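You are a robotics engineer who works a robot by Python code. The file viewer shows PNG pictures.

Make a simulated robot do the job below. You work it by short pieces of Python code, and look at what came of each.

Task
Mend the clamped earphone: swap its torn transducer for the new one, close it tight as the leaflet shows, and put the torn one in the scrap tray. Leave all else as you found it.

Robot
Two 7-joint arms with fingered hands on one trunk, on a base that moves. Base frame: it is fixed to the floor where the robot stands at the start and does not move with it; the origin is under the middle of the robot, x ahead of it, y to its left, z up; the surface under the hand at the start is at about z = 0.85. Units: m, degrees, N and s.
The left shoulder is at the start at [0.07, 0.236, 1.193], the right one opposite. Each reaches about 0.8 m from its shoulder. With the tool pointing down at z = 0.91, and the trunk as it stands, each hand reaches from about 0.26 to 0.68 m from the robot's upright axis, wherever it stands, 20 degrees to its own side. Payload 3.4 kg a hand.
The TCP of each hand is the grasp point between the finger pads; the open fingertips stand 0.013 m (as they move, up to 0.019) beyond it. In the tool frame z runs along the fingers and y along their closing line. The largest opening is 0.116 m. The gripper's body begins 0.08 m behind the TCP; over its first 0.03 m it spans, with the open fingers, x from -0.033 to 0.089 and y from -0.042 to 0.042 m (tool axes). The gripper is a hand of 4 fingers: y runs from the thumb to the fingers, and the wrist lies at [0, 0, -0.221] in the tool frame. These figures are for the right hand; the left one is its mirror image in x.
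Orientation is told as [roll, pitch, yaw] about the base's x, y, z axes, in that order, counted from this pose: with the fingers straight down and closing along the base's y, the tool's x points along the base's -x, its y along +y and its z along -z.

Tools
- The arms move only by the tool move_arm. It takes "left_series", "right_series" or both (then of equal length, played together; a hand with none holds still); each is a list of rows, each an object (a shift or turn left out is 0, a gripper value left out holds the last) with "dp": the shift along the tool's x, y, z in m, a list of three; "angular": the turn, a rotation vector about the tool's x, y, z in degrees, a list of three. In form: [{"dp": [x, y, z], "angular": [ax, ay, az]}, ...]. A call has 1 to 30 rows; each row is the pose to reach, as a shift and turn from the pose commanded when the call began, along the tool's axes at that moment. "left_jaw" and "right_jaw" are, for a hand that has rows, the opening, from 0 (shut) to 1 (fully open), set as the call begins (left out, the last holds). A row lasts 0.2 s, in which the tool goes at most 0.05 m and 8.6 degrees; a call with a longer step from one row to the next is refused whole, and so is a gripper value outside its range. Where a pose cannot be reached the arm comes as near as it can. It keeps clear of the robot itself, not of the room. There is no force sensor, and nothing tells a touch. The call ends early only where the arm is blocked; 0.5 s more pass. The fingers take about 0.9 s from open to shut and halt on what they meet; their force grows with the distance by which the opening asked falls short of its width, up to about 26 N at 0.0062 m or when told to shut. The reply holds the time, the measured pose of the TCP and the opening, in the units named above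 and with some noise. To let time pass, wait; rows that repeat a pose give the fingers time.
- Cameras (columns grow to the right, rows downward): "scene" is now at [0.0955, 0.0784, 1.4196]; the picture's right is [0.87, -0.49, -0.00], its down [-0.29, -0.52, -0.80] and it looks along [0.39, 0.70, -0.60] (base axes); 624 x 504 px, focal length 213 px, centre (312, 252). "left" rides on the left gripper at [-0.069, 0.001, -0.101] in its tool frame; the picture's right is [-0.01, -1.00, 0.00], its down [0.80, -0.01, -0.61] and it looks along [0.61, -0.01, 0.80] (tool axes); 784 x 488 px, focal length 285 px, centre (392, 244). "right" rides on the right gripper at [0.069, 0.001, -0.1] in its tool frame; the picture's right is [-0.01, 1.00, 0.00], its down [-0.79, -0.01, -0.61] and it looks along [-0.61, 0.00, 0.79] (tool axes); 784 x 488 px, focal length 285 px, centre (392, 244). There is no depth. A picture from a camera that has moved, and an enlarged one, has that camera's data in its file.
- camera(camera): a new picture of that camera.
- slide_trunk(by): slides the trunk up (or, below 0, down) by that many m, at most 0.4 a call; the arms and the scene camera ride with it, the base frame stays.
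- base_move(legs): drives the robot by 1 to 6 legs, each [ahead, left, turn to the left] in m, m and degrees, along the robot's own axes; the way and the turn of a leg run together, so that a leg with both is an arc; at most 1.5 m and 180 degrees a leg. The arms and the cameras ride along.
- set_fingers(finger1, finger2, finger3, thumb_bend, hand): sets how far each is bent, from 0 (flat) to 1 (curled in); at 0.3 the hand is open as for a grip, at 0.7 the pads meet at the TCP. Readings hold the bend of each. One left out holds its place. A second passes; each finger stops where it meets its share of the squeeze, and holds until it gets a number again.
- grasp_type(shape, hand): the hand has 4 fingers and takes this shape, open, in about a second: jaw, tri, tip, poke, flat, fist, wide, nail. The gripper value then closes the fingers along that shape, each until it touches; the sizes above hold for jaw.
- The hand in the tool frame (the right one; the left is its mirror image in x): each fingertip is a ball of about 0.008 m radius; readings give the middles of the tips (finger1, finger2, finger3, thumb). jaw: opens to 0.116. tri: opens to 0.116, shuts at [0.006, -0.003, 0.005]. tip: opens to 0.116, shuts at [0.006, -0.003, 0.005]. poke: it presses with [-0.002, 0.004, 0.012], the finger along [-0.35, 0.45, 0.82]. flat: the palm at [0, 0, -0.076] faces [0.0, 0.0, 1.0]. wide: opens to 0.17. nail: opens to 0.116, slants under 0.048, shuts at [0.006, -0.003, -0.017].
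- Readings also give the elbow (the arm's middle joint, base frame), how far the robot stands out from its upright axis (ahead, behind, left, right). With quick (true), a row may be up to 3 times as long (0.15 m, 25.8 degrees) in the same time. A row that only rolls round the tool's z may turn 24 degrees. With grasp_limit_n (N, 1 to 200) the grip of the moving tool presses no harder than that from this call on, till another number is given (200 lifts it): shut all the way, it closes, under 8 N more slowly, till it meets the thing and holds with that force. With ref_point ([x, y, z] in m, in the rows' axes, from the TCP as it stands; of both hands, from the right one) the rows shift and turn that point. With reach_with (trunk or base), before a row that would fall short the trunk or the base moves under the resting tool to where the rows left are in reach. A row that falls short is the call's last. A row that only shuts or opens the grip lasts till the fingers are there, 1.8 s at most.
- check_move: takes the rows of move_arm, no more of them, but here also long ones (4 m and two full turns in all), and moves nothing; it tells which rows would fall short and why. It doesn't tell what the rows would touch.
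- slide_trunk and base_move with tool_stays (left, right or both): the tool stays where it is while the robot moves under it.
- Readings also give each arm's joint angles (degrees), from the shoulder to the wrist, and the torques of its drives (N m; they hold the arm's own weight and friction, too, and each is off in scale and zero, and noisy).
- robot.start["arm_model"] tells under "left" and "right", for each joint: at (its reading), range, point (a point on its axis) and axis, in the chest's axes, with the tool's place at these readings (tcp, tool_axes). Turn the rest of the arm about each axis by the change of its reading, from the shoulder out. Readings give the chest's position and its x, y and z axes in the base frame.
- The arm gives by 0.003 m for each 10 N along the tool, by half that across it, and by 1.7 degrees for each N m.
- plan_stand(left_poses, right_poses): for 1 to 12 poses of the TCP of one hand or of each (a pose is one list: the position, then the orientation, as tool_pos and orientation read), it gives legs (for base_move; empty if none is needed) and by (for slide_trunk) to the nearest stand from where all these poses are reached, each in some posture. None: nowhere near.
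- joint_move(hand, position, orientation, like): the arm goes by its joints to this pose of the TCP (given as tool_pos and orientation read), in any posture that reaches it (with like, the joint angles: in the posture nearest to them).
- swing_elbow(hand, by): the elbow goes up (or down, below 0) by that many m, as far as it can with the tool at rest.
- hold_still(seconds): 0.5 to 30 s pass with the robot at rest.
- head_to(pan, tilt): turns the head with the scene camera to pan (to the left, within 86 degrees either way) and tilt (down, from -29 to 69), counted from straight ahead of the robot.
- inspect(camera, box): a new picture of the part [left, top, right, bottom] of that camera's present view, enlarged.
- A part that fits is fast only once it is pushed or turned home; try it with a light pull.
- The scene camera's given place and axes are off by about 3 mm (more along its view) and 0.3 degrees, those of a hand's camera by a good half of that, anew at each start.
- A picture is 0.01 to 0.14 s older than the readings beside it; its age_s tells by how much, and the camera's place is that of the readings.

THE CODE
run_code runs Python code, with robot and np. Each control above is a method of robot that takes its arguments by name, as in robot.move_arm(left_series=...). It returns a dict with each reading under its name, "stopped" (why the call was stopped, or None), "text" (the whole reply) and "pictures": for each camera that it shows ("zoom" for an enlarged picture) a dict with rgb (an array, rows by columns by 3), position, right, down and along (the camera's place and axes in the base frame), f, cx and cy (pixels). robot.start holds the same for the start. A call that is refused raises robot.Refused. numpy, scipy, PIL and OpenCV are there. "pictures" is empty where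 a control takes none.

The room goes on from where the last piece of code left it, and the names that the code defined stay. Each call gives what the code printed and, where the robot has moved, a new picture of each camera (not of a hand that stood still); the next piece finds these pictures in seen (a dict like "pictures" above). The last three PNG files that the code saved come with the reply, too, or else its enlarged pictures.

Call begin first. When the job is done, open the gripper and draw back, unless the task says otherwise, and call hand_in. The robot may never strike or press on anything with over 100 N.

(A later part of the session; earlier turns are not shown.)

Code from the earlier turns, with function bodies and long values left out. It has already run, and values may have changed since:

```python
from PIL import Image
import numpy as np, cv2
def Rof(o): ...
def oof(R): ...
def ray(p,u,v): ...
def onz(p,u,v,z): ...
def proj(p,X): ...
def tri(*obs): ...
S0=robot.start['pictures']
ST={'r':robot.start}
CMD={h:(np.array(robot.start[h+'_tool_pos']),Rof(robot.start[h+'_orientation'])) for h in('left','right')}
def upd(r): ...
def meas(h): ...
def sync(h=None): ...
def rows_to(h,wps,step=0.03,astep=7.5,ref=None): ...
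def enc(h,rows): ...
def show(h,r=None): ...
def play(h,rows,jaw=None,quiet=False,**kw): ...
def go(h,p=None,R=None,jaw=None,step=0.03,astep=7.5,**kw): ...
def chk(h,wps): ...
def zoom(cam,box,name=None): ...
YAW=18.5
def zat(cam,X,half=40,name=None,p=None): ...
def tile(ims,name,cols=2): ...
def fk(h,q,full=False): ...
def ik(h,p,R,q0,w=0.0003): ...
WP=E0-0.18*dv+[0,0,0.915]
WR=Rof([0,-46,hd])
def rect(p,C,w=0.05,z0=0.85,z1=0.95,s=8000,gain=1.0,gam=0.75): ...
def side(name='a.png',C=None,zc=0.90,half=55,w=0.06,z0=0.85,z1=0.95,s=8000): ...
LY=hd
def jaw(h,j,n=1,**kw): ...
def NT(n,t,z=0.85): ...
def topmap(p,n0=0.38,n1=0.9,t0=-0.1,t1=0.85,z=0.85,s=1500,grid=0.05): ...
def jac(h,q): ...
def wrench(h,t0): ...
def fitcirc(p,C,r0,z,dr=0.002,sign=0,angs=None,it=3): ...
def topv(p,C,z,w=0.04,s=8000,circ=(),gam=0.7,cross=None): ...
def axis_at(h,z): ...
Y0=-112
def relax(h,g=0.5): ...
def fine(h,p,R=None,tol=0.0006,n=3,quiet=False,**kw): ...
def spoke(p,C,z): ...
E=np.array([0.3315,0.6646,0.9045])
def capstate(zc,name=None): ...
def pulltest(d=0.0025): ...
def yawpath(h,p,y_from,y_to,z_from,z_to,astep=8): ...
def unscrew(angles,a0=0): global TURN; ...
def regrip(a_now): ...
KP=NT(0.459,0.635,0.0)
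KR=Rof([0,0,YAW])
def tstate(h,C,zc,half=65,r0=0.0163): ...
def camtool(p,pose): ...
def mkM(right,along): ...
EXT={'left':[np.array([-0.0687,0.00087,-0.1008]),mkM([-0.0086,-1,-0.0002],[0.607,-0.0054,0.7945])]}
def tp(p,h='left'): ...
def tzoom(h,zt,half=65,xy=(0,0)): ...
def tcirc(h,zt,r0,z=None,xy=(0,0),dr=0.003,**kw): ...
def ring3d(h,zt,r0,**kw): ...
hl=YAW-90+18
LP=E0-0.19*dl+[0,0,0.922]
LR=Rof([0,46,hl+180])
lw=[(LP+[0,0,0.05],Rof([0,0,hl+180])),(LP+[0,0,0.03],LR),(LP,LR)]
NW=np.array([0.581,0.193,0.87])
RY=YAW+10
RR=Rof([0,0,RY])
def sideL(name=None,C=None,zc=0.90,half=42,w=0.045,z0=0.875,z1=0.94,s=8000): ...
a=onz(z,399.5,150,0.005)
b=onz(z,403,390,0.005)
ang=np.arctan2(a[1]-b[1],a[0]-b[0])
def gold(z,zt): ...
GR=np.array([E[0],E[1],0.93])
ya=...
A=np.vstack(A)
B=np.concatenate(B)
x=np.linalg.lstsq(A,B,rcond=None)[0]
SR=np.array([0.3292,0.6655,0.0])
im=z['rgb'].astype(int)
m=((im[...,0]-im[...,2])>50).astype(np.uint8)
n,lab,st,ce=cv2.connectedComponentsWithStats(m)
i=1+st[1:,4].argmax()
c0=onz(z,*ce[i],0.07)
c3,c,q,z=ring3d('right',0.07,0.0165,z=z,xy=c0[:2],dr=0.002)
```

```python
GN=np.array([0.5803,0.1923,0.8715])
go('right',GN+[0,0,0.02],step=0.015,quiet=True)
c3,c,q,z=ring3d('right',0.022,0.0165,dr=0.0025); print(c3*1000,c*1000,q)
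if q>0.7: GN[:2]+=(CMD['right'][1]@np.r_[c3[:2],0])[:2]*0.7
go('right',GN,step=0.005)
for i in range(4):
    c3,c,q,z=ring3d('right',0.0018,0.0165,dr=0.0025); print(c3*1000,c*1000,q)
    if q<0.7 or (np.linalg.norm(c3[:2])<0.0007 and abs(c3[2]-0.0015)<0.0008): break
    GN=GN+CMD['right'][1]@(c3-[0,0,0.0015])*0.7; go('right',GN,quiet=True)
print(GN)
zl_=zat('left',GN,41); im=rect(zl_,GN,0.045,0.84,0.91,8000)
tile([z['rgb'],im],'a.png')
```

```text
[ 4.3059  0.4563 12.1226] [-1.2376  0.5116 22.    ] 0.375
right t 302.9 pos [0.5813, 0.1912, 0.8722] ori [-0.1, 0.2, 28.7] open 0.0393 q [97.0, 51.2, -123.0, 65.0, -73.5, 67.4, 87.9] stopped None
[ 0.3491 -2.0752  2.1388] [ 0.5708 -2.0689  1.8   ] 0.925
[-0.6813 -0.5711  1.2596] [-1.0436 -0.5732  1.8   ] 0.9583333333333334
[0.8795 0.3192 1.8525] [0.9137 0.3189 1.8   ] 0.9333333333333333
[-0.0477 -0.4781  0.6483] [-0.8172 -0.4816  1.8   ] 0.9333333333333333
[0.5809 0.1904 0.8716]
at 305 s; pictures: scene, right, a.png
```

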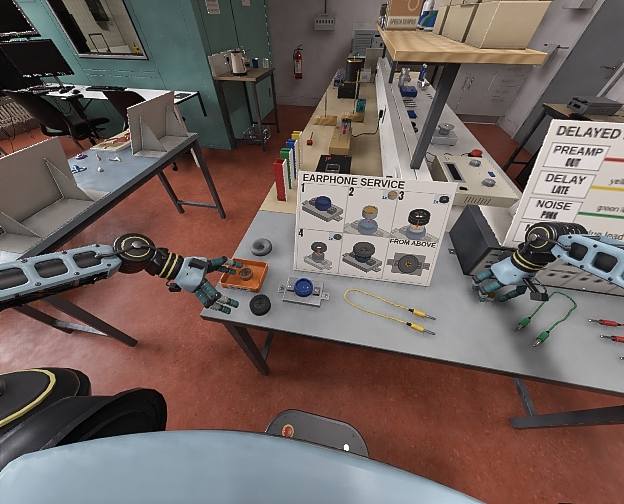

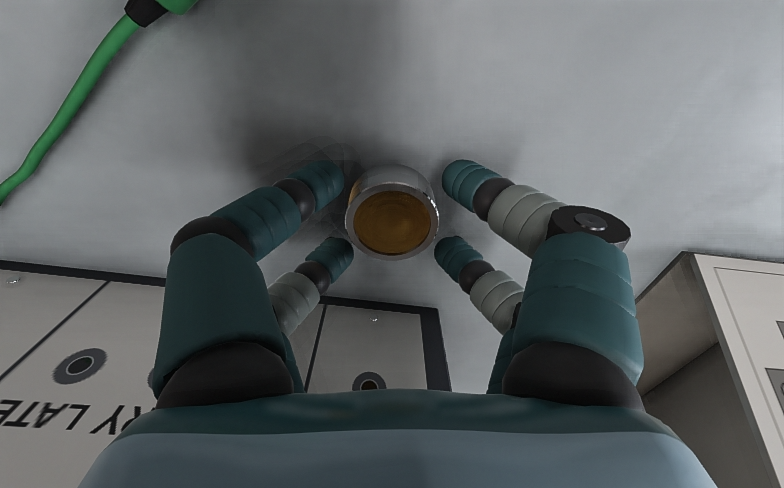

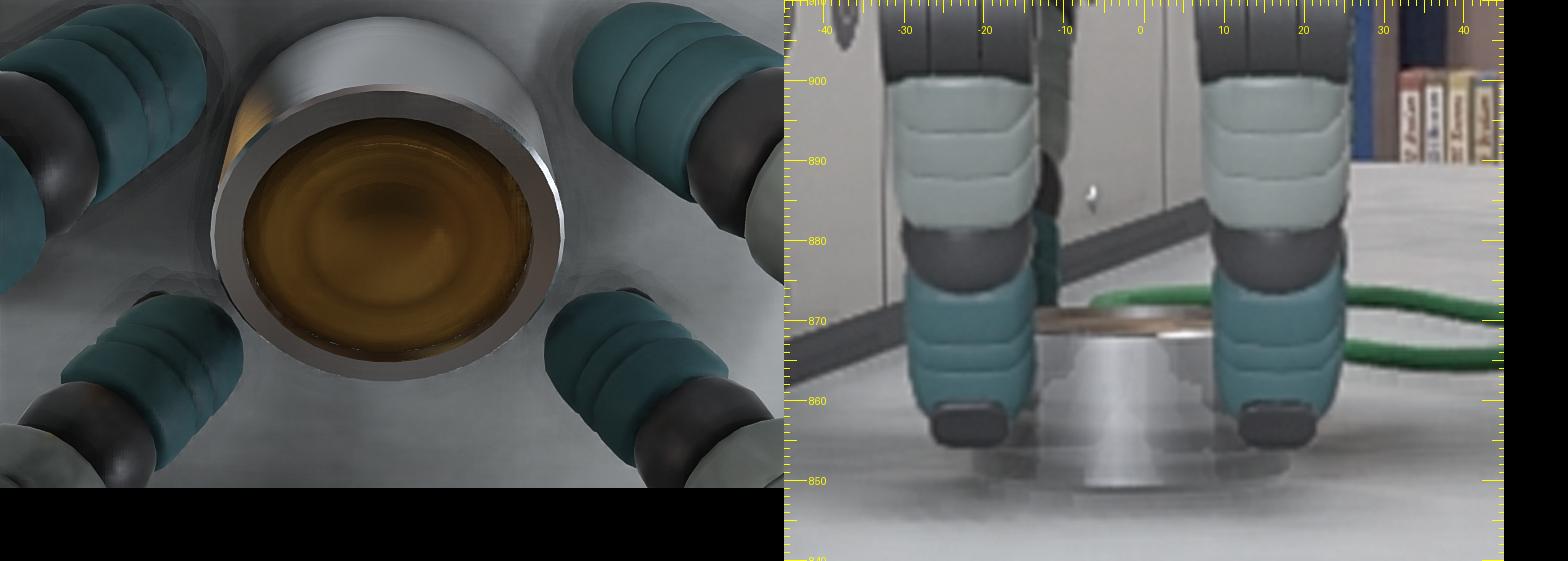

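```python
r=jaw('right',0.0,3,grasp_limit_n=9); show('right'); print(r['right_fingertips'])
c3,c,q,z=ring3d('right',0.0018,0.0165,dr=0.0025); print(c3*1000,c*1000,q)
go('right',GN+[0,0,0.008],step=0.004,quiet=True)
c3,c,q,z=ring3d('right',0.0018,0.0165,dr=0.0025); print(c3*1000,c*1000,q)
go('right',GN+[0,0,0.04],step=0.008)
c3,c,q,z=ring3d('right',0.0018,0.0165,dr=0.0025); print(c3*1000,c*1000,q)
zl_=zat('left',GN+[0,0,0.03],41); im=rect(zl_,GN,0.045,0.87,0.94,8000)
tile([z['rgb'],im],'a.png')
```

```text
right t 306.8 pos [0.5834, 0.1902, 0.8711] ori [-0.1, 0.1, 28.7] open 0.0208 q [96.8, 51.2, -122.8, 64.6, -73.4, 67.3, 87.5] stopped None
[[0.018, 0.0164, 0.004], [-0.0199, 0.0176, 0.004], [-0.0189, -0.0174, 0.0042], [0.0193, -0.0159, 0.0028]]
[-0.5422  0.4884  1.1767] [-0.9595  0.4924  1.8   ] 0.95
[-0.5306  0.4081  1.1616] [-0.958   0.4118  1.8   ] 0.975
right t 309.0 pos [0.5822, 0.1886, 0.9117] ori [-0.1, 0.1, 28.7] open 0.021 q [101.8, 53.4, -122.0, 67.5, -74.4, 72.3, 88.4] stopped None
[-0.1821  0.2357  0.425 ] [-1.1046  0.2413  1.8   ] 1.0
at 309 s; pictures: scene, right, a.png
```

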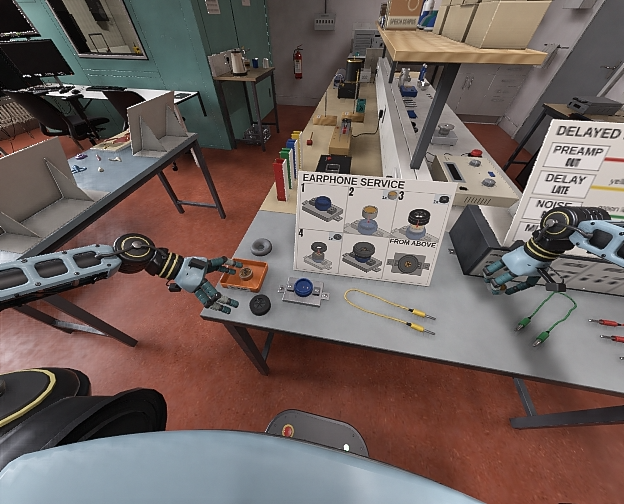

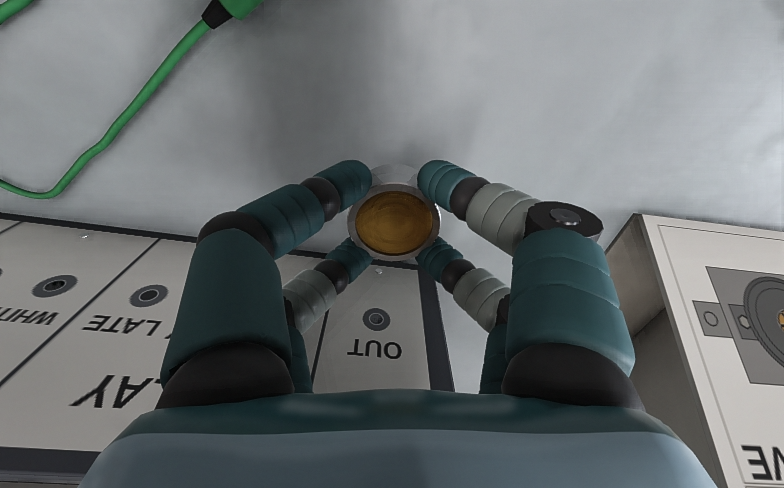

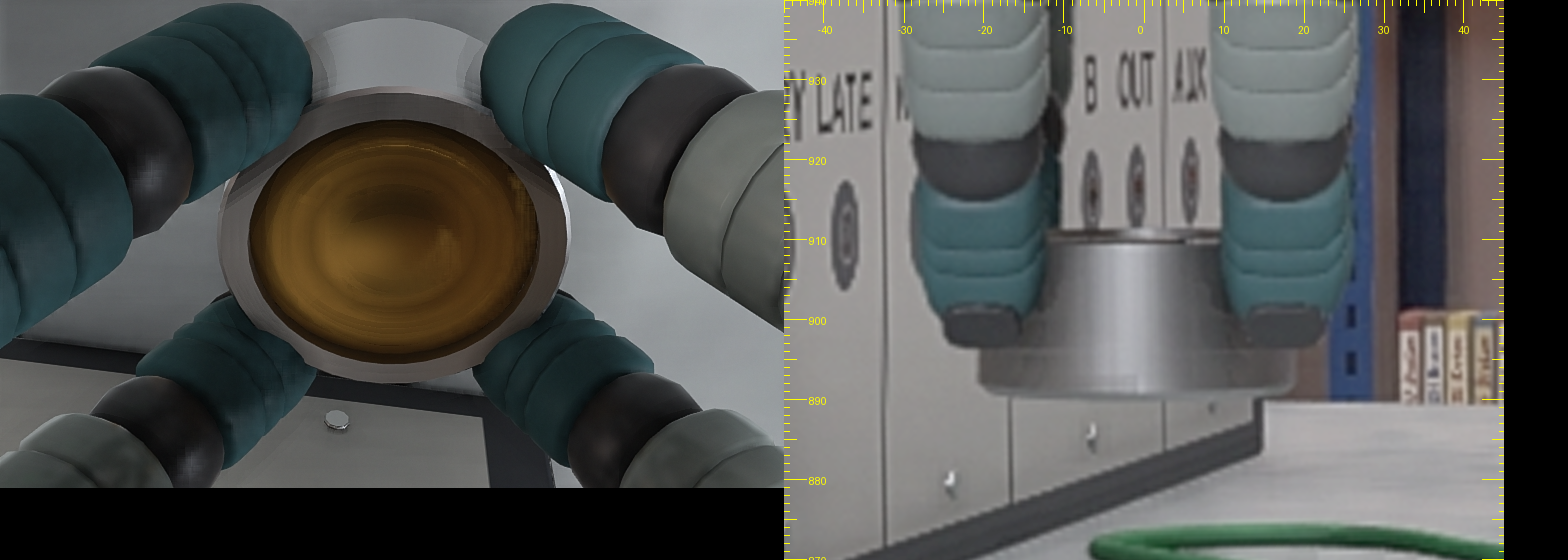

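```python
play('right',rows_to('right',[(GN+[0,0,0.09],RR),(NT(0.53,0.05,0.99),RR),(NT(0.50,0.3,1.0),RR),(SR+[0,0,1.02],RR)],step=0.025))
c3,c,q,z=ring3d('right',0.0018,0.0165,dr=0.0025); print(c3*1000,c*1000,q)
zu=zat('left',SR+[0,0,1.0],30); Image.fromarray(np.clip(255*(zu['rgb'][::-1,::-1]/255.)**0.6,0,255).astype(np.uint8)).save('a.png')
```

```text
right t 316.0 pos [0.3323, 0.6632, 1.0202] ori [-0.1, 0.1, 28.7] open 0.0205 q [109.0, -8.3, -105.7, 67.3, -65.4, 81.2, 149.8] stopped None
[-0.2931  0.0441  0.4829] [-1.1778  0.0469  1.8   ] 0.9
at 316 s; pictures: scene, right, a.png
```

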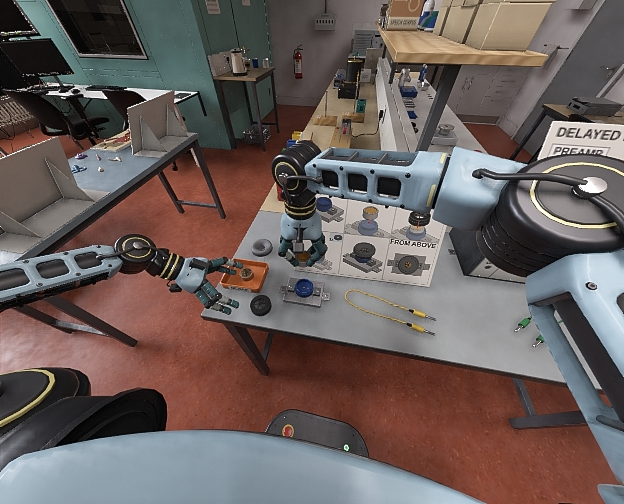

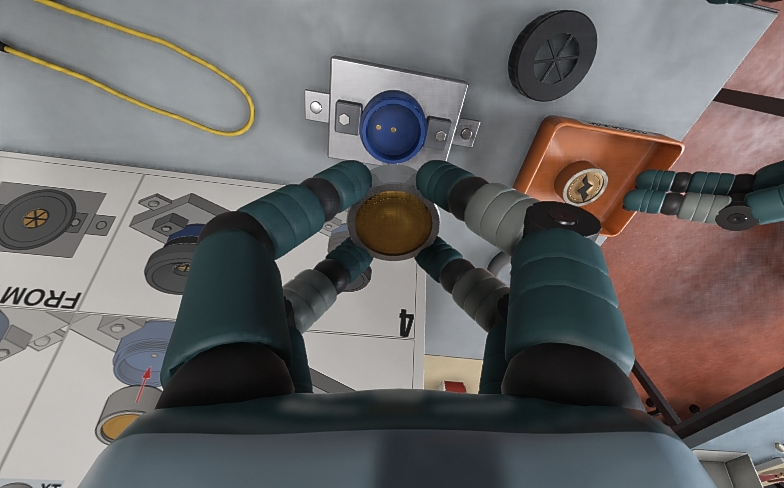

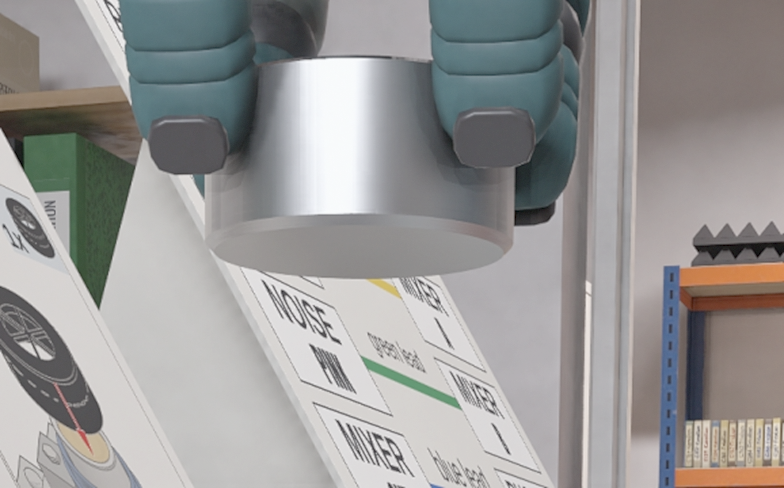

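```python
go('right',SR+[0,0,0.94],step=0.02,quiet=True)
go('right',SR+[0,0,0.917],step=0.008)
def inscheck(zrim,name='a.png'):
    z=tzoom('right',0.014,70)
    c3,c,q,_=ring3d('right',0.001,0.0165,z=z,dr=0.0025)
    an=np.arange(-38,39,1.5)
    ci=fitcirc(z,[0,0,zrim],0.0213,zrim,dr=0.0015,angs=an)
    print('held',c3*1000,q,'rim',ci[0]*1000,ci[1]*1000,ci[2])
    tile([topv(z,[0,0,0],zrim,w=0.036,s=9000,circ=[(c3,0.0213),(c3,0.0240)]),sideL(None,w=0.04,z0=0.875,z1=0.93,s=11000),zat('scene',E,18)['rgb']],name)
inscheck(0.0245)
```

```text
right t 318.7 pos [0.3317, 0.6643, 0.9166] ori [-0.2, 0.1, 28.7] open 0.0205 q [99.1, -10.3, -113.2, 67.1, -71.3, 71.2, 151.2] stopped None
held [-0.2916  0.0185  0.4864] 0.9833333333333333 rim [ 1.6055  1.2141 24.5   ] 19.42717189776423 0.9038461538461539
at 319 s; pictures: scene, right, a.png
```

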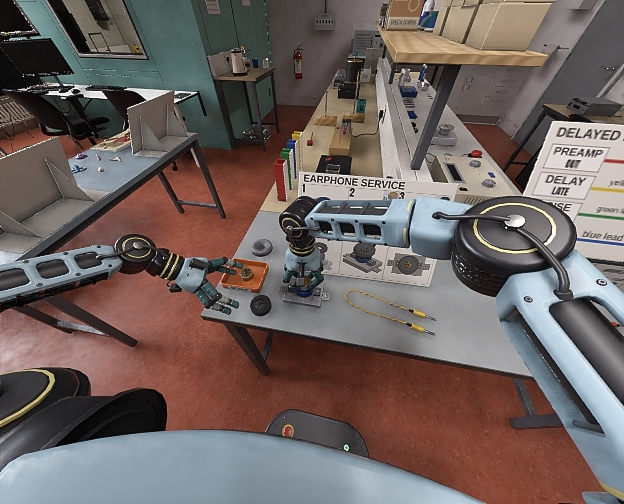

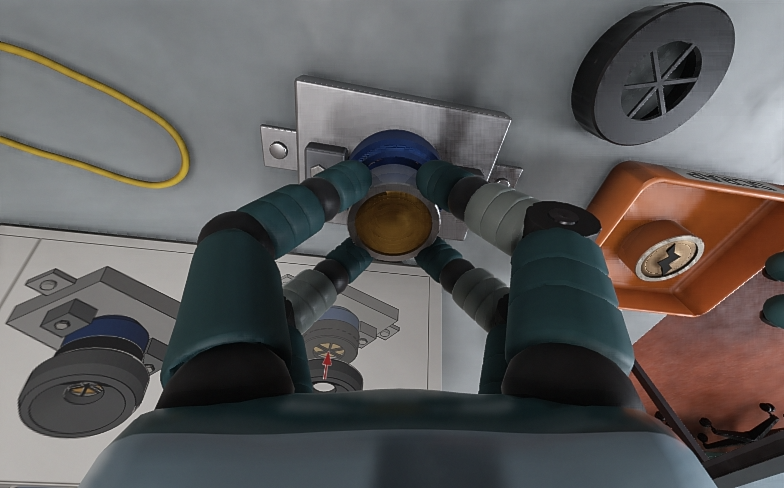

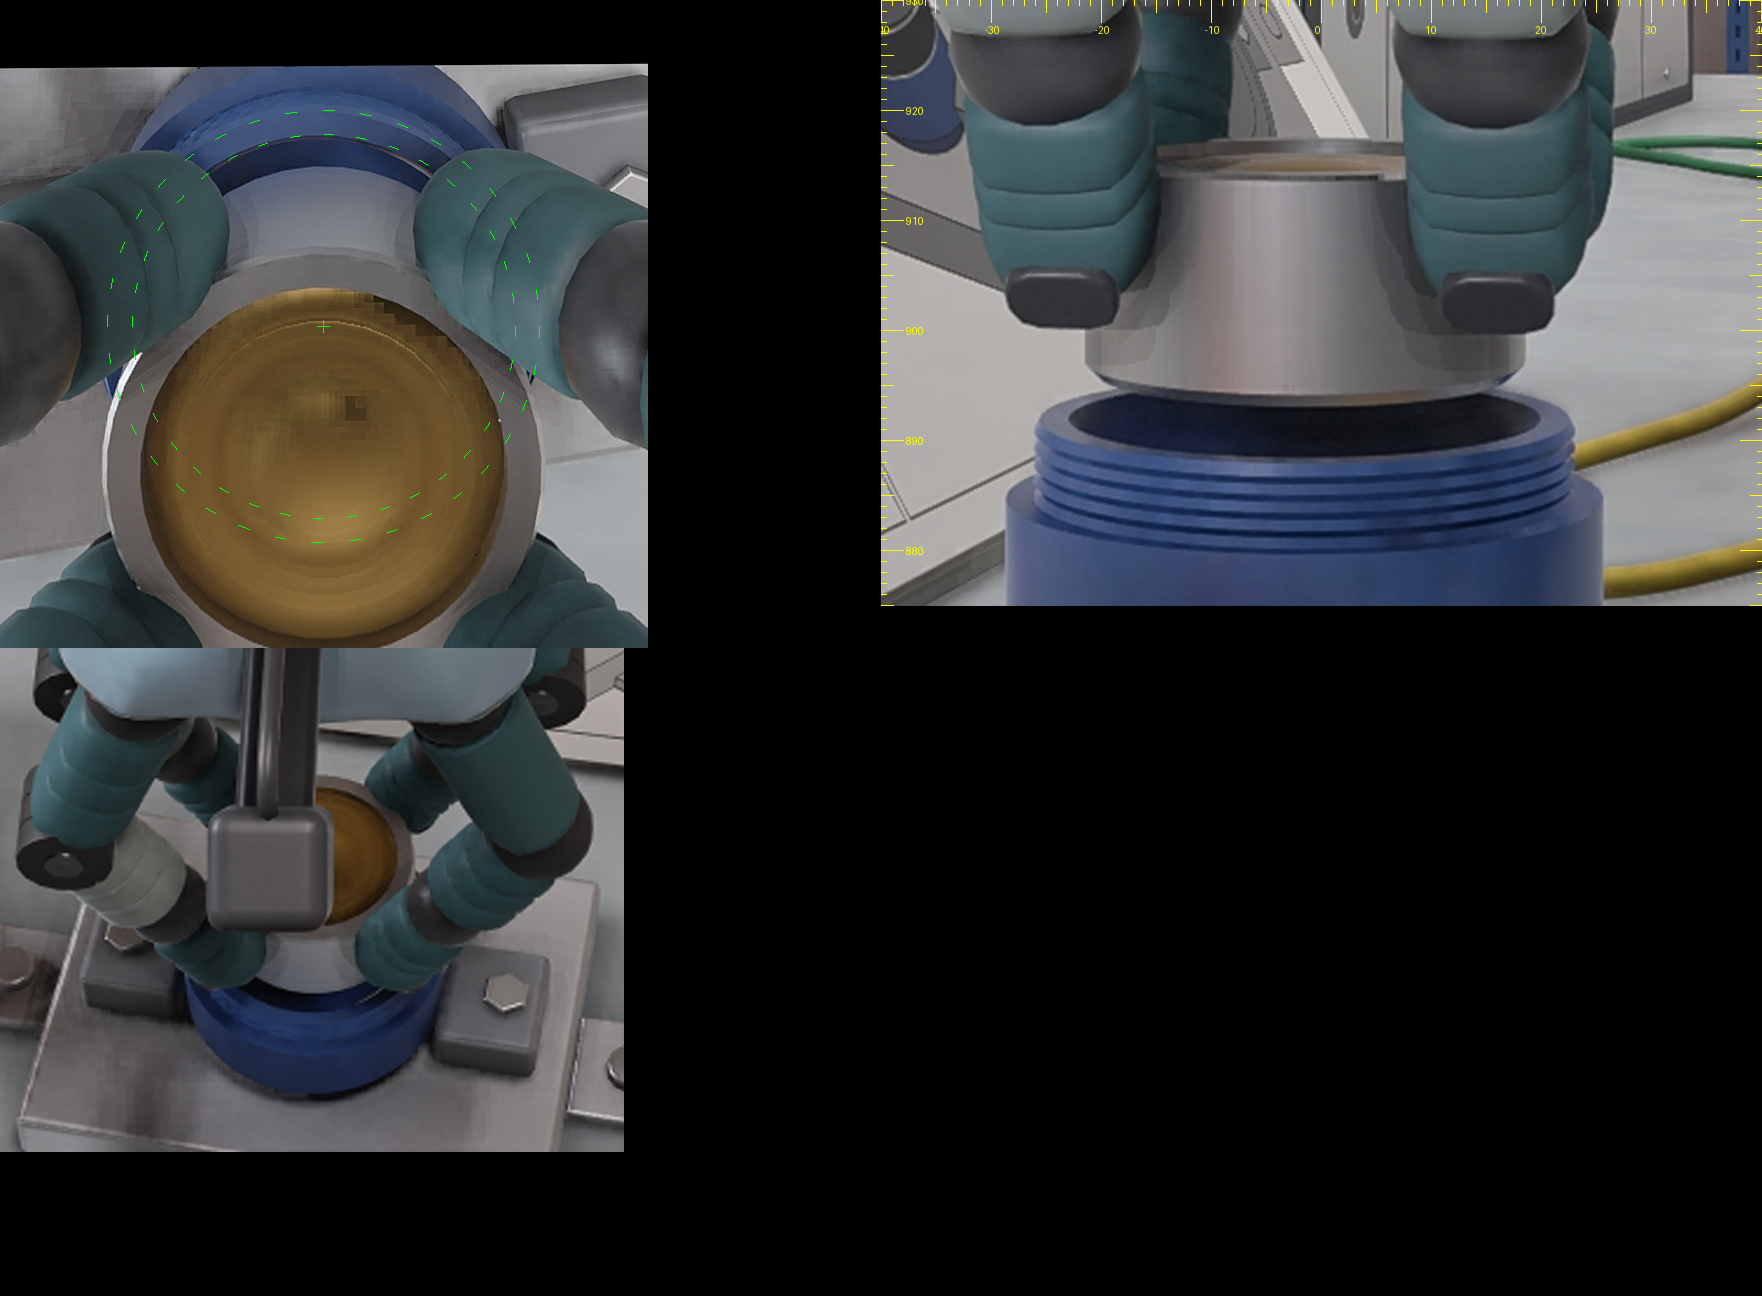

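```python
SR=SR+RR@np.array([0,0.0008,0]); SR[2]=0
go('right',SR+[0,0,0.916],quiet=True)
t0=np.array(ST['r']['right_joint torques'])
for zz in (0.9135,0.911,0.908):
    r=go('right',SR+[0,0,zz],quiet=True); w=wrench('right',t0); c3,c,q,z=ring3d('right',0.001,0.0165,dr=0.0025); print(zz,r['right_tool_pos'],r['right_opening'],w.round(1),c3*1000)
    if w[2]<-4: break
inscheck(0.0155)
```

```text
0.9135 [0.3306, 0.6654, 0.9123] 0.0205 [ 0.4  3.4 -2.  -0.8  0.1 -0. ] [-0.2592 -0.0035  0.4279]
0.911 [0.3308, 0.6652, 0.9119] 0.0206 [ 2.2  8.7 -3.  -1.7  0.5  0.1] [-0.1926 -0.0906  0.2362]
0.908 [0.3307, 0.666, 0.9083] 0.0205 [ 2.   9.2 -2.6 -2.   0.6  0.1] [-0.3507 -0.0577  0.524 ]
held [-0.3547 -0.06    0.5389] 0.9166666666666666 rim [ 1.853  -0.8854 15.5   ] 19.052517838738602 0.8846153846153846
at 322 s; pictures: scene, right, a.png
```

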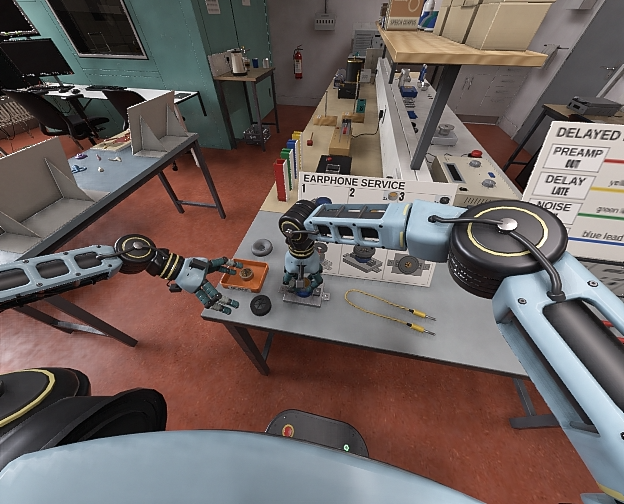

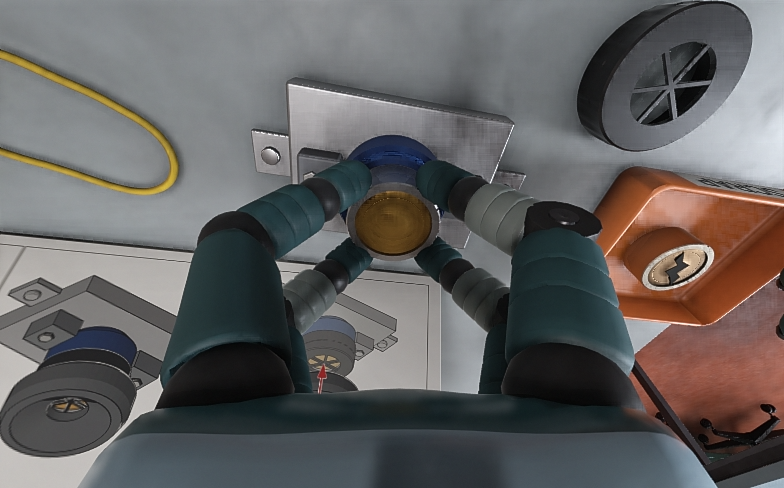

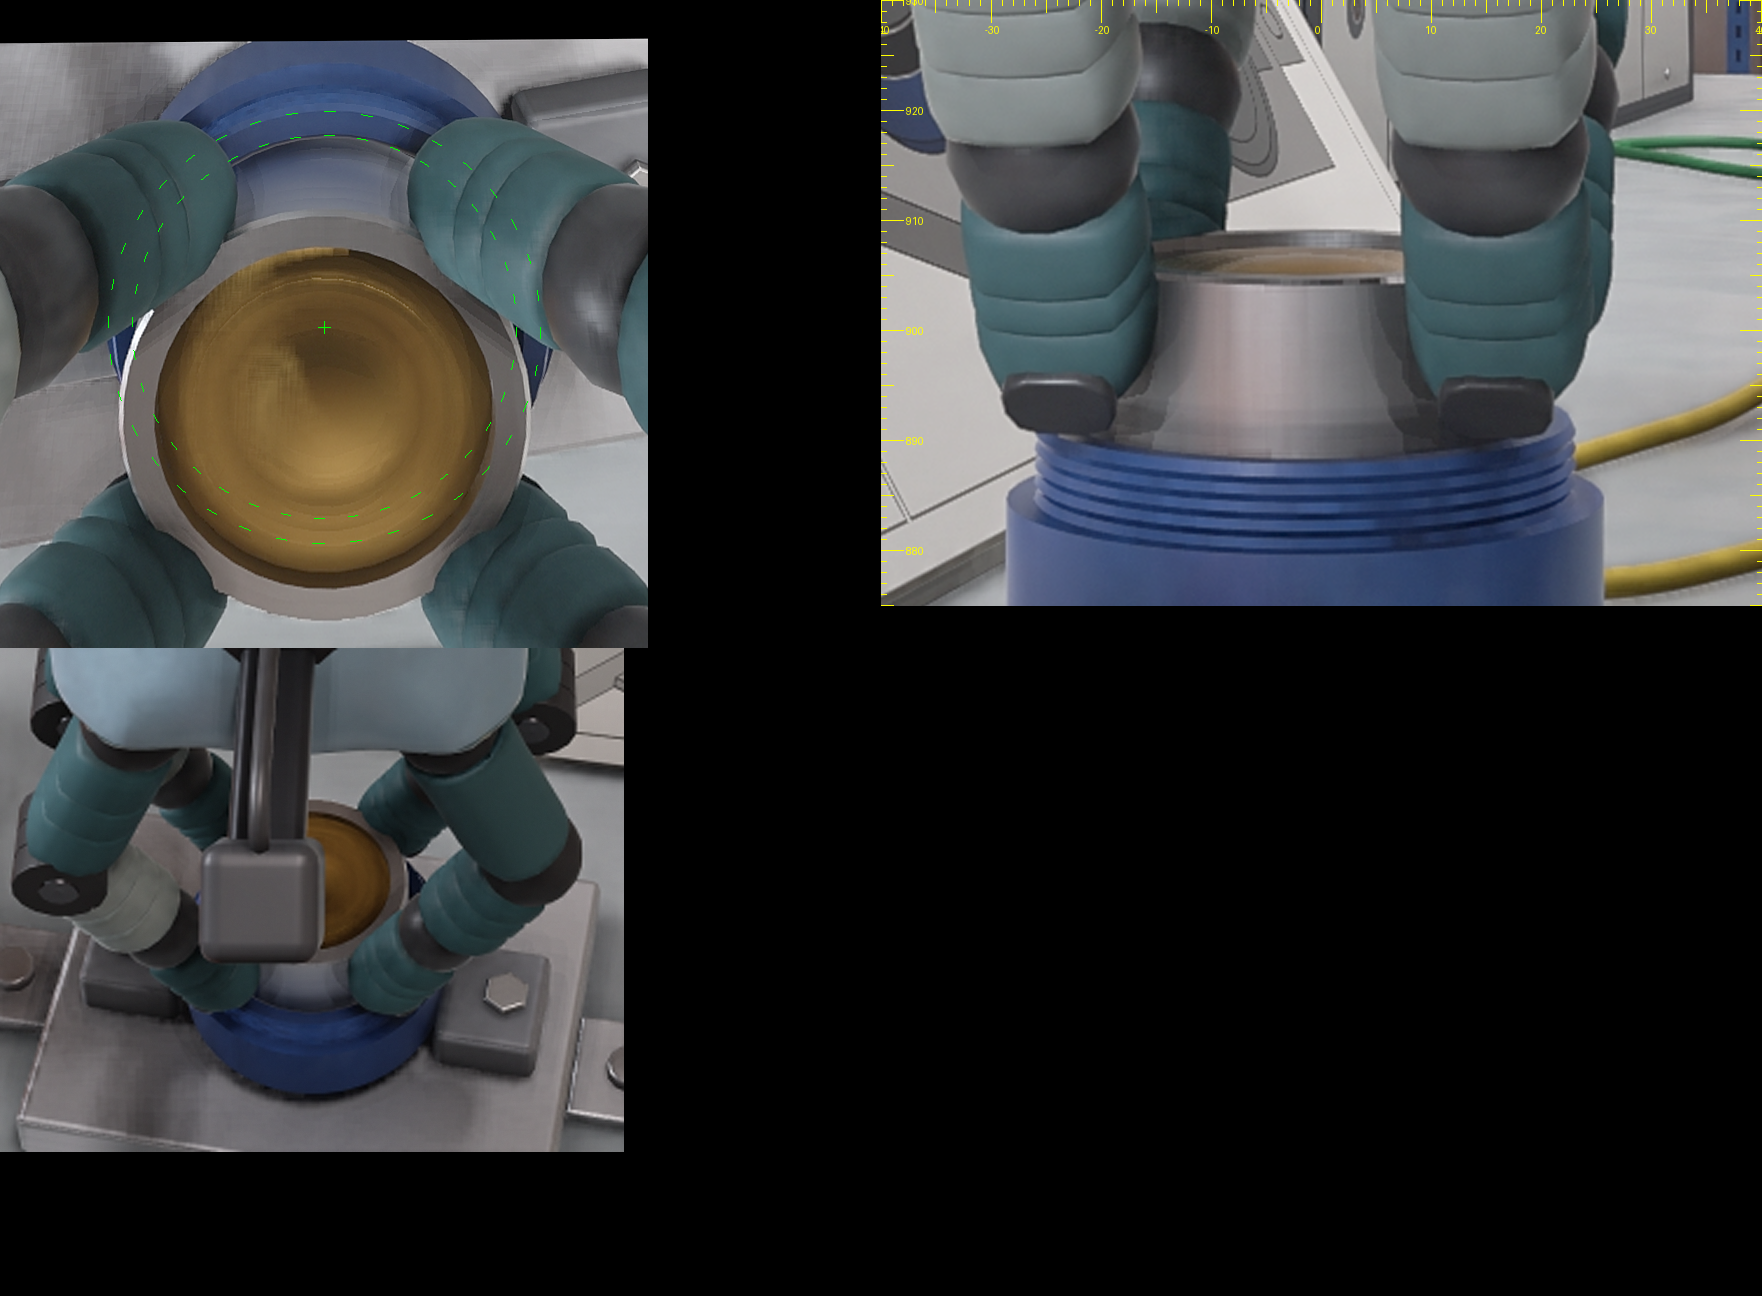

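```python
SR=SR-RR@np.array([0,0.0006,0]); SR[2]=0
for zz in (0.906,0.9045,0.9035,0.9025):
    r=go('right',SR+[0,0,zz],quiet=True); w=wrench('right',t0); c3,c,q,z=ring3d('right',0.001,0.0165,dr=0.0025); print(zz,r['right_tool_pos'],r['right_opening'],w.round(1),c3*1000)
    if w[2]<-5: break
i1=sideL(None,w=0.04,z0=0.875,z1=0.93,s=10000)
jaw('right',0.33,3)
i2=sideL(None,w=0.04,z0=0.875,z1=0.93,s=10000)
go('right',SR+[0,0,0.94],step=0.008)
i3=sideL(None,w=0.04,z0=0.875,z1=0.93,s=10000)
tile([i1,i2,i3,tzoom('right',0.04,55)['rgb']],'a.png')
```

```text
0.906 [0.3314, 0.6651, 0.9071] 0.0203 [ 0.4  3.7 -1.4 -0.8  0.   0. ] [-0.2267 -0.0432  0.4364]
0.9045 [0.3314, 0.6651, 0.9069] 0.0203 [ 2.3  5.6 -4.8 -1.2  0.4  0. ] [-0.2326 -0.0893  0.4404]
0.9035 [0.3313, 0.6653, 0.9068] 0.0207 [-0.4  5.4 -7.1 -0.6 -0.2 -0. ] [-0.1821 -0.2262  0.3226]
right t 327.6 pos [0.3313, 0.6661, 0.9399] ori [-0.1, 0.1, 28.7] open 0.0404 q [101.3, -10.1, -111.4, 67.5, -70.1, 73.4, 151.2] stopped None
at 328 s; pictures: scene, right, a.png
```

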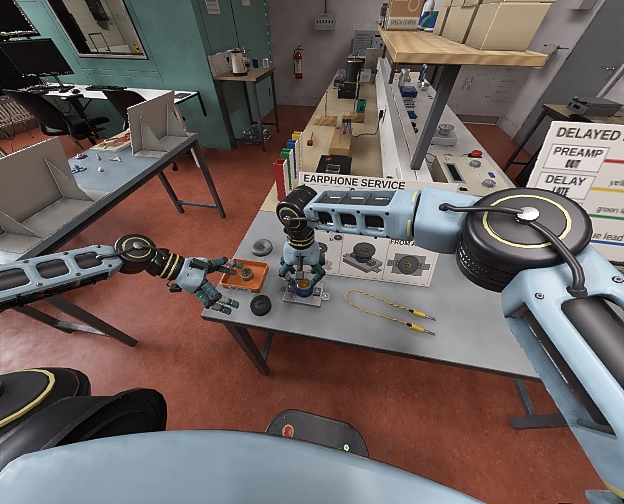

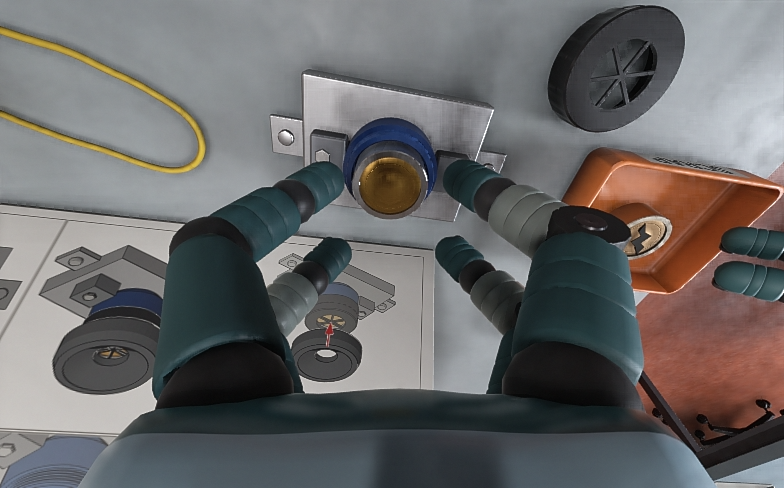

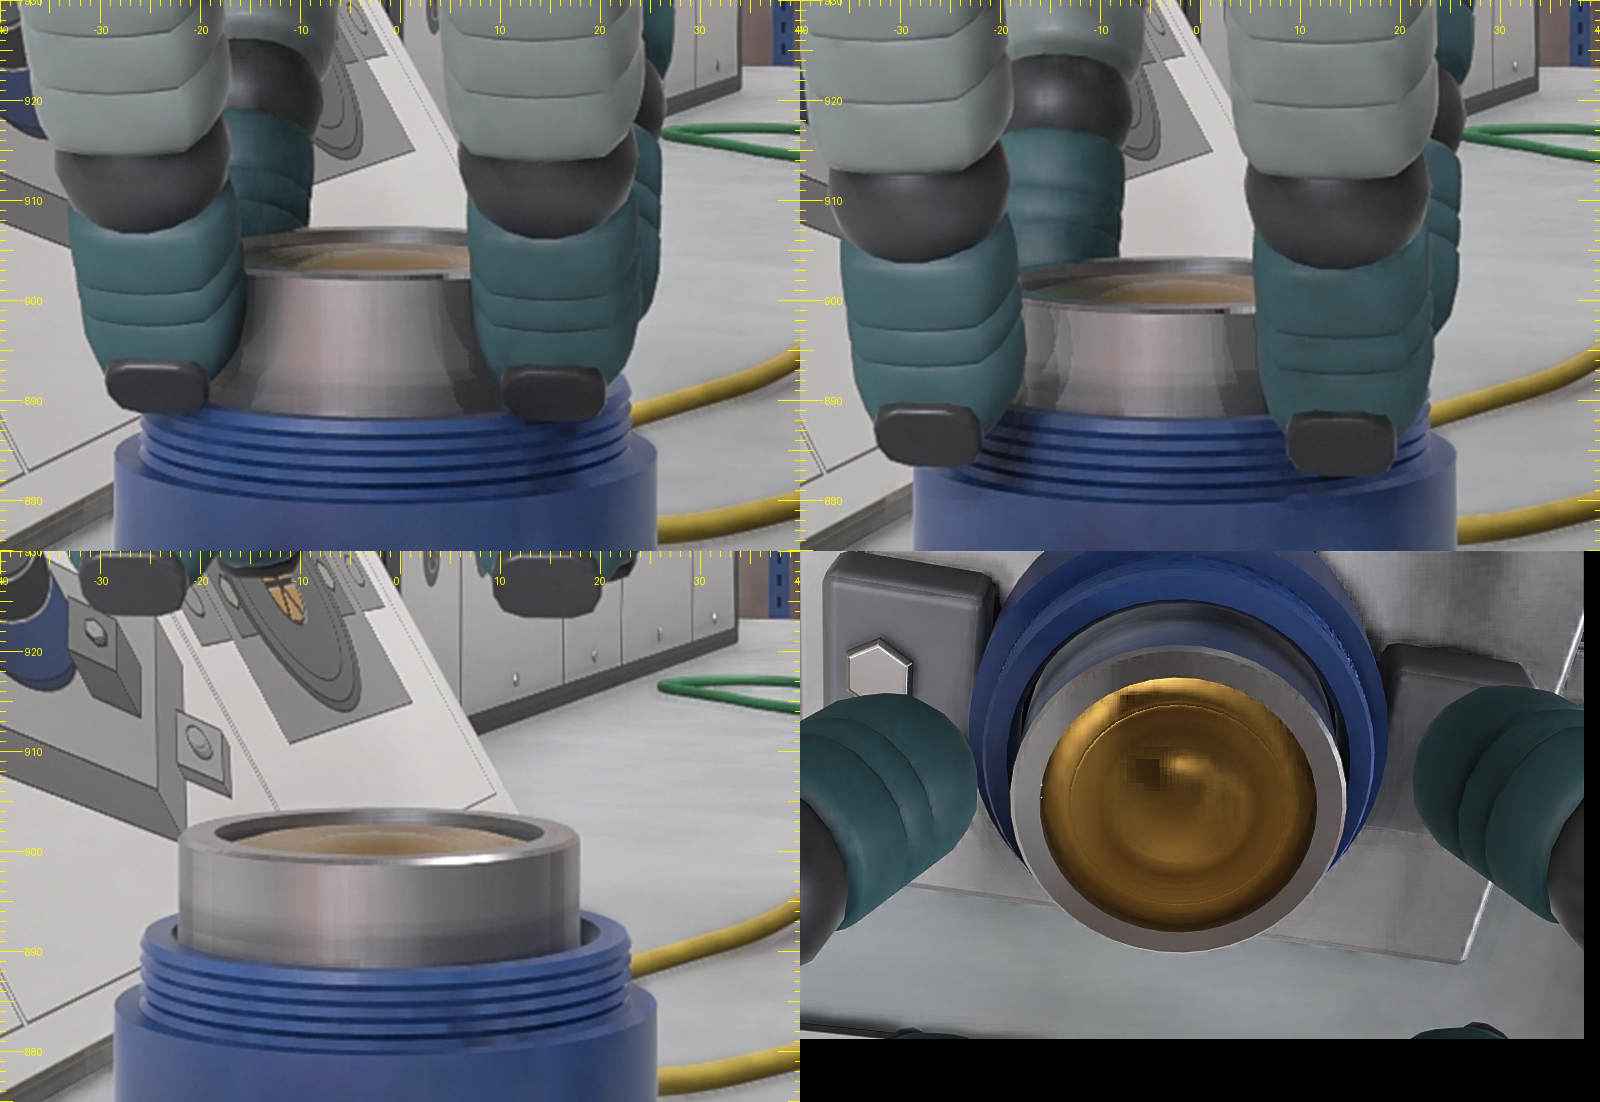

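```python
play('right',rows_to('right',[(SR+[0,0,0.985],RR),([E[0]+0.02,E[1]-0.12,0.99],RR),(WP+[0,0,0.07],WR),(WP,WR)]),jaw=0.9)
play('left',rows_to('left',[(LP+[0,0,0.04],LR),(LP+[0,0,0.05],Rof([0,0,hl+180])),(KP+[0,0,0.96],KR)]))
go('left',KP+[0,0,0.90],KR,jaw=0.56,step=0.015)
c3,c,q,z=ring3d('left',0.030,0.016,dr=0.003); print(c3*1000,c*1000,q)
tile([z['rgb'],side(None,w=0.04,z0=0.875,z1=0.93,half=41,s=10000)],'a.png')
print(ST['r']['right_elbow'],ST['r']['left_elbow'])
```

```text
right t 332.4 pos [0.3522, 0.4851, 0.9149] ori [-0.1, -46.1, 96.7] open 0.1051 q [90.1, 60.2, -114.7, 120.3, -75.9, 26.6, 53.6] stopped None
left t 337.7 pos [0.2331, 0.7485, 0.9608] ori [0.0, 0.3, 18.5] open 0.1036 q [63.9, 63.1, -65.0, 127.0, -98.2, 98.1, -28.1] stopped None
left t 339.0 pos [0.2346, 0.7463, 0.8989] ori [0.1, 0.1, 18.5] open 0.0633 q [57.4, 62.3, -69.8, 125.0, -107.3, 90.9, -28.9] stopped None
[ 3.0095  2.4541 36.886 ] [-0.5468  2.3749 30.    ] 0.44166666666666665
[0.2947, 0.0566, 1.1876] [-0.0087, 0.9317, 1.1276]
at 339 s; pictures: scene, right, left, a.png
```

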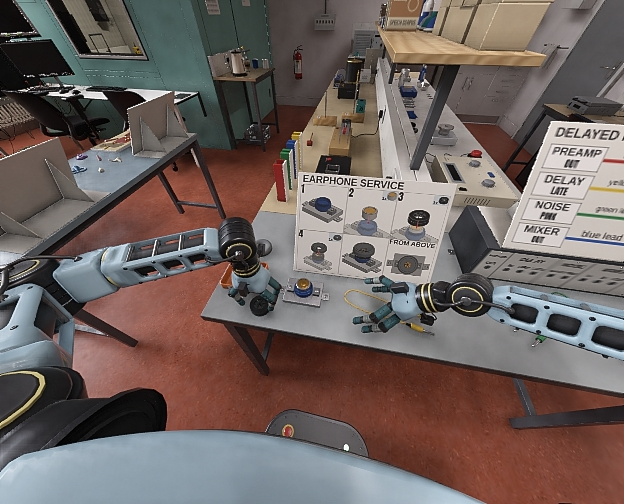

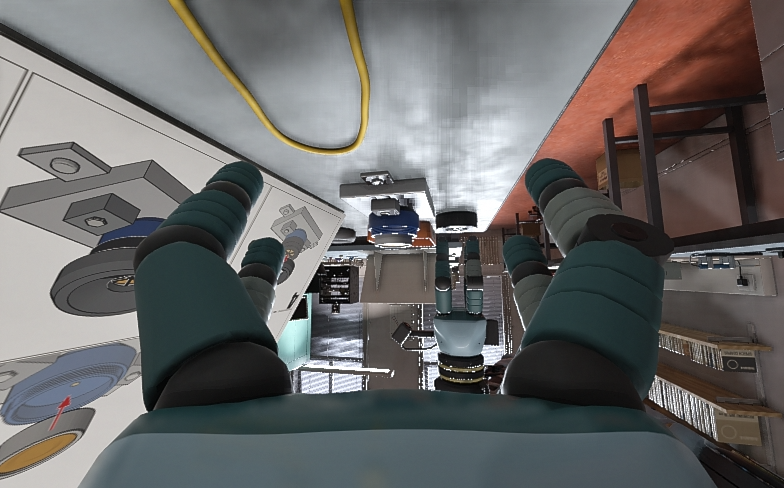

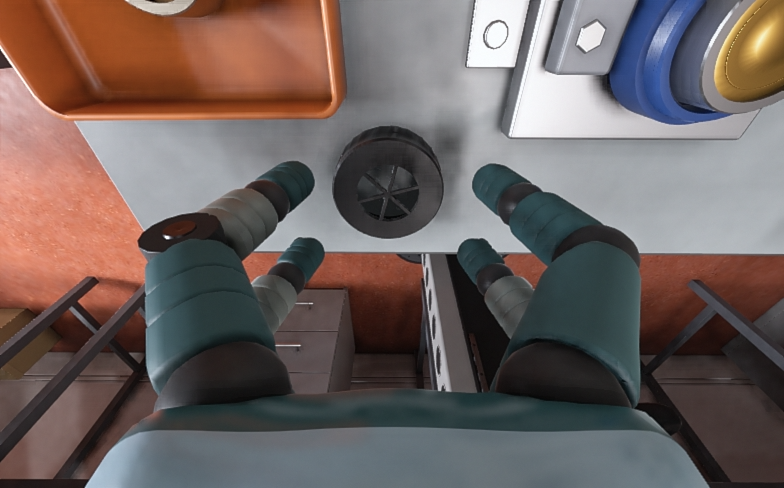

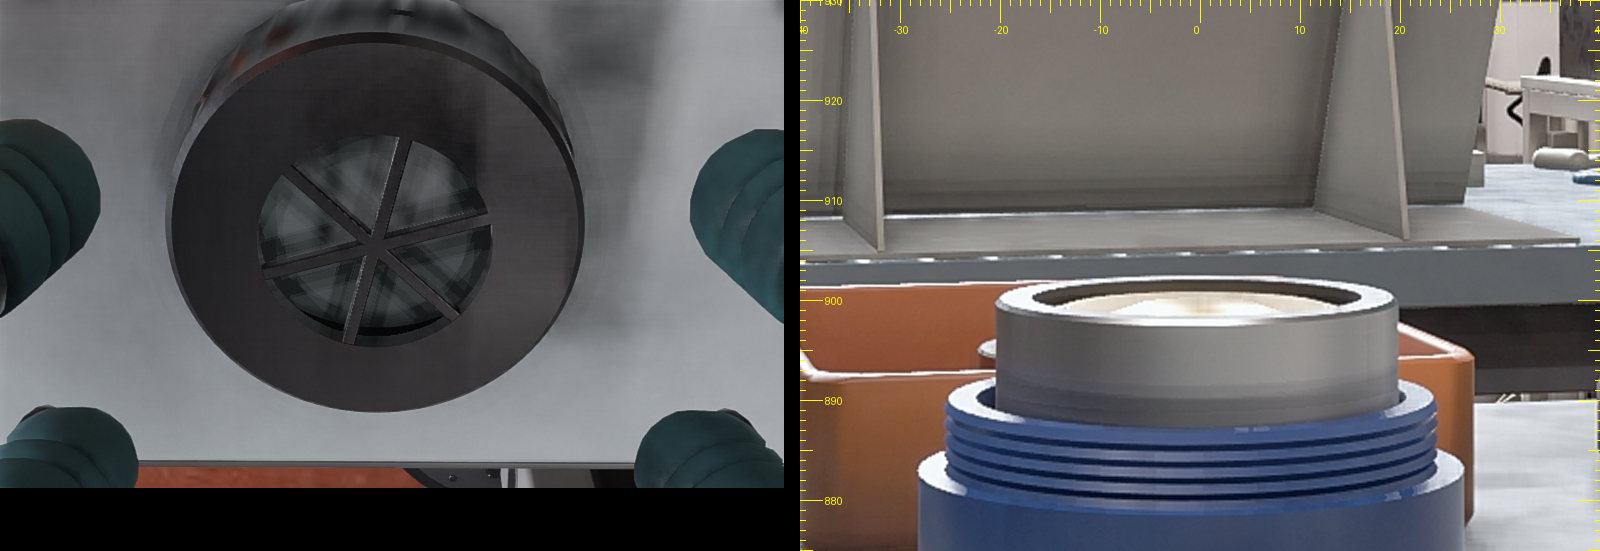

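```python
hub=onz(z,376,242,0.0295); print(hub*1000)
KG=KP+KR@np.array([hub[0],hub[1],0])*0.8; KG[2]=0.867
go('left',KG+[0,0,0.01],step=0.012,quiet=True); go('left',KG,step=0.005)
def capin(zt=-0.004,z=None):
    z=z or tzoom('left',zt,72)
    an=np.r_[np.arange(-100,101,2.)]
    co,ro,qo=fitcirc(z,[0,0,zt],0.0283,zt,dr=0.003,angs=an)
    ci,ri,qi=fitcirc(z,co,0.016,zt,dr=0.0012)
    print('outer',co[:2]*1000,round(ro*1000,2),round(qo,2),'inner',ci[:2]*1000,round(ri*1000,2),round(qi,2))
    return z,co,ci
z,co,ci=capin()
Image.fromarray(topv(z,[0,0,0],-0.004,circ=[(co,0.0283),(ci,0.016)],w=0.04,s=9000)).save('a.png')
```

```text
[-0.7448  2.1652 29.5   ]
left t 340.8 pos [0.2352, 0.751, 0.8668] ori [0.1, 0.0, 18.5] open 0.065 q [54.3, 61.9, -72.1, 122.6, -111.3, 86.9, -30.3] stopped None
outer [-0.1409 -1.1332] 27.64 0.92 inner [ 0.5623 -1.1221] 15.7 0.92
at 341 s; pictures: scene, left, a.png
```

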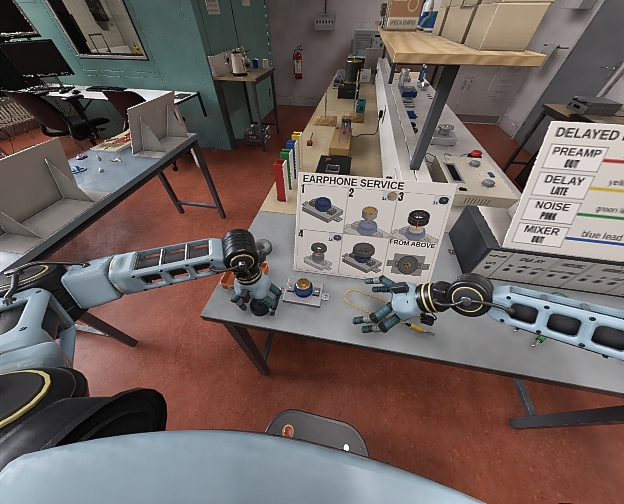

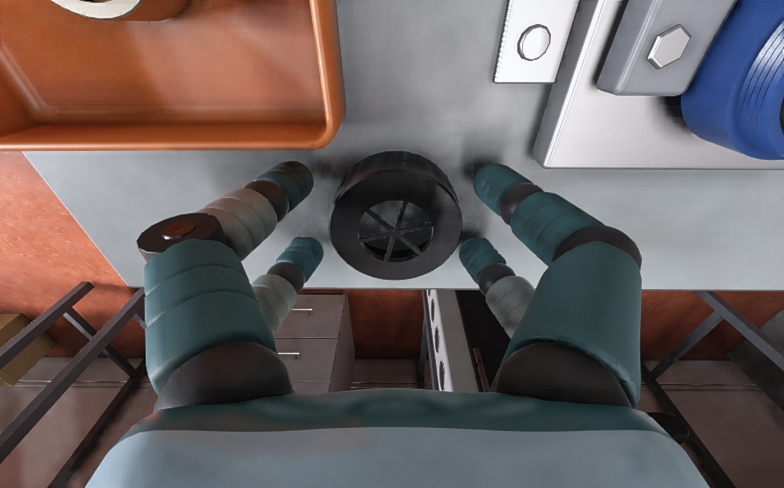

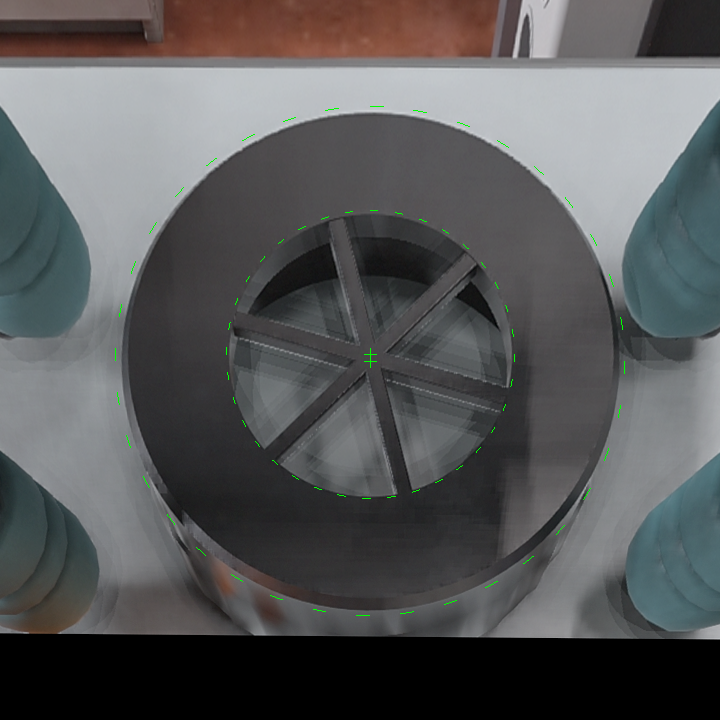

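```python
KG=KG+KR@np.array([0.0006,-0.0006,0.0008]); go('left',KG,quiet=True)
r=jaw('left',0.0,3,grasp_limit_n=20); show('left'); print(r['left_fingertips'])
z,co,ci=capin()
go('left',KG+[0,0,0.02],step=0.006,quiet=True); z,co,ci=capin()
go('left',KG*[1,1,0]+[0,0,0.96],step=0.015,quiet=True)
SL=np.array([0.3310,0.6644,0])
Y1=Y0+300
play('left',rows_to('left',[(SL+[0,0,0.96],Rof([0,0,LY])),(SL+[0,0,0.95],Rof([0,0,Y1]))],step=0.02))
go('left',SL+[0,0,0.9235],step=0.008)
z,co,ci=capin(z=tzoom('left',0.005,85))
tile([z['rgb'],side(None,w=0.04,z0=0.875,z1=0.935,half=41,s=10000),zat('scene',E,18)['rgb']],'a.png')
```

```text
left t 342.8 pos [0.2331, 0.7507, 0.8652] ori [0.1, 0.0, 18.5] open 0.0395 q [54.1, 62.0, -72.2, 122.7, -111.6, 86.7, -30.1] stopped None
[[-0.0192, 0.0276, 0.0052], [0.0182, 0.0276, 0.0052], [0.0189, -0.0265, 0.005], [-0.019, -0.0262, 0.0043]]
outer [0.9591 0.583 ] 27.86 0.81 inner [1.2774 0.7855] 16.08 0.92
outer [0.4487 0.6696] 28.35 0.74 inner [1.3874 0.7361] 16.11 0.93
left t 351.1 pos [0.332, 0.6629, 0.95] ori [-0.3, 0.0, -172.1] open 0.0396 q [67.7, 34.3, -69.0, 104.8, -106.3, 102.1, 145.9] stopped None
left t 352.6 pos [0.3311, 0.6633, 0.9246] ori [-0.3, 0.0, -172.2] open 0.0396 q [65.4, 34.6, -70.8, 104.3, -108.8, 99.3, 145.2] stopped None
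outer [0.5523 0.5466] 28.39 0.82 inner [1.4184 0.6248] 16.11 0.82
at 353 s; pictures: scene, left, a.png
```

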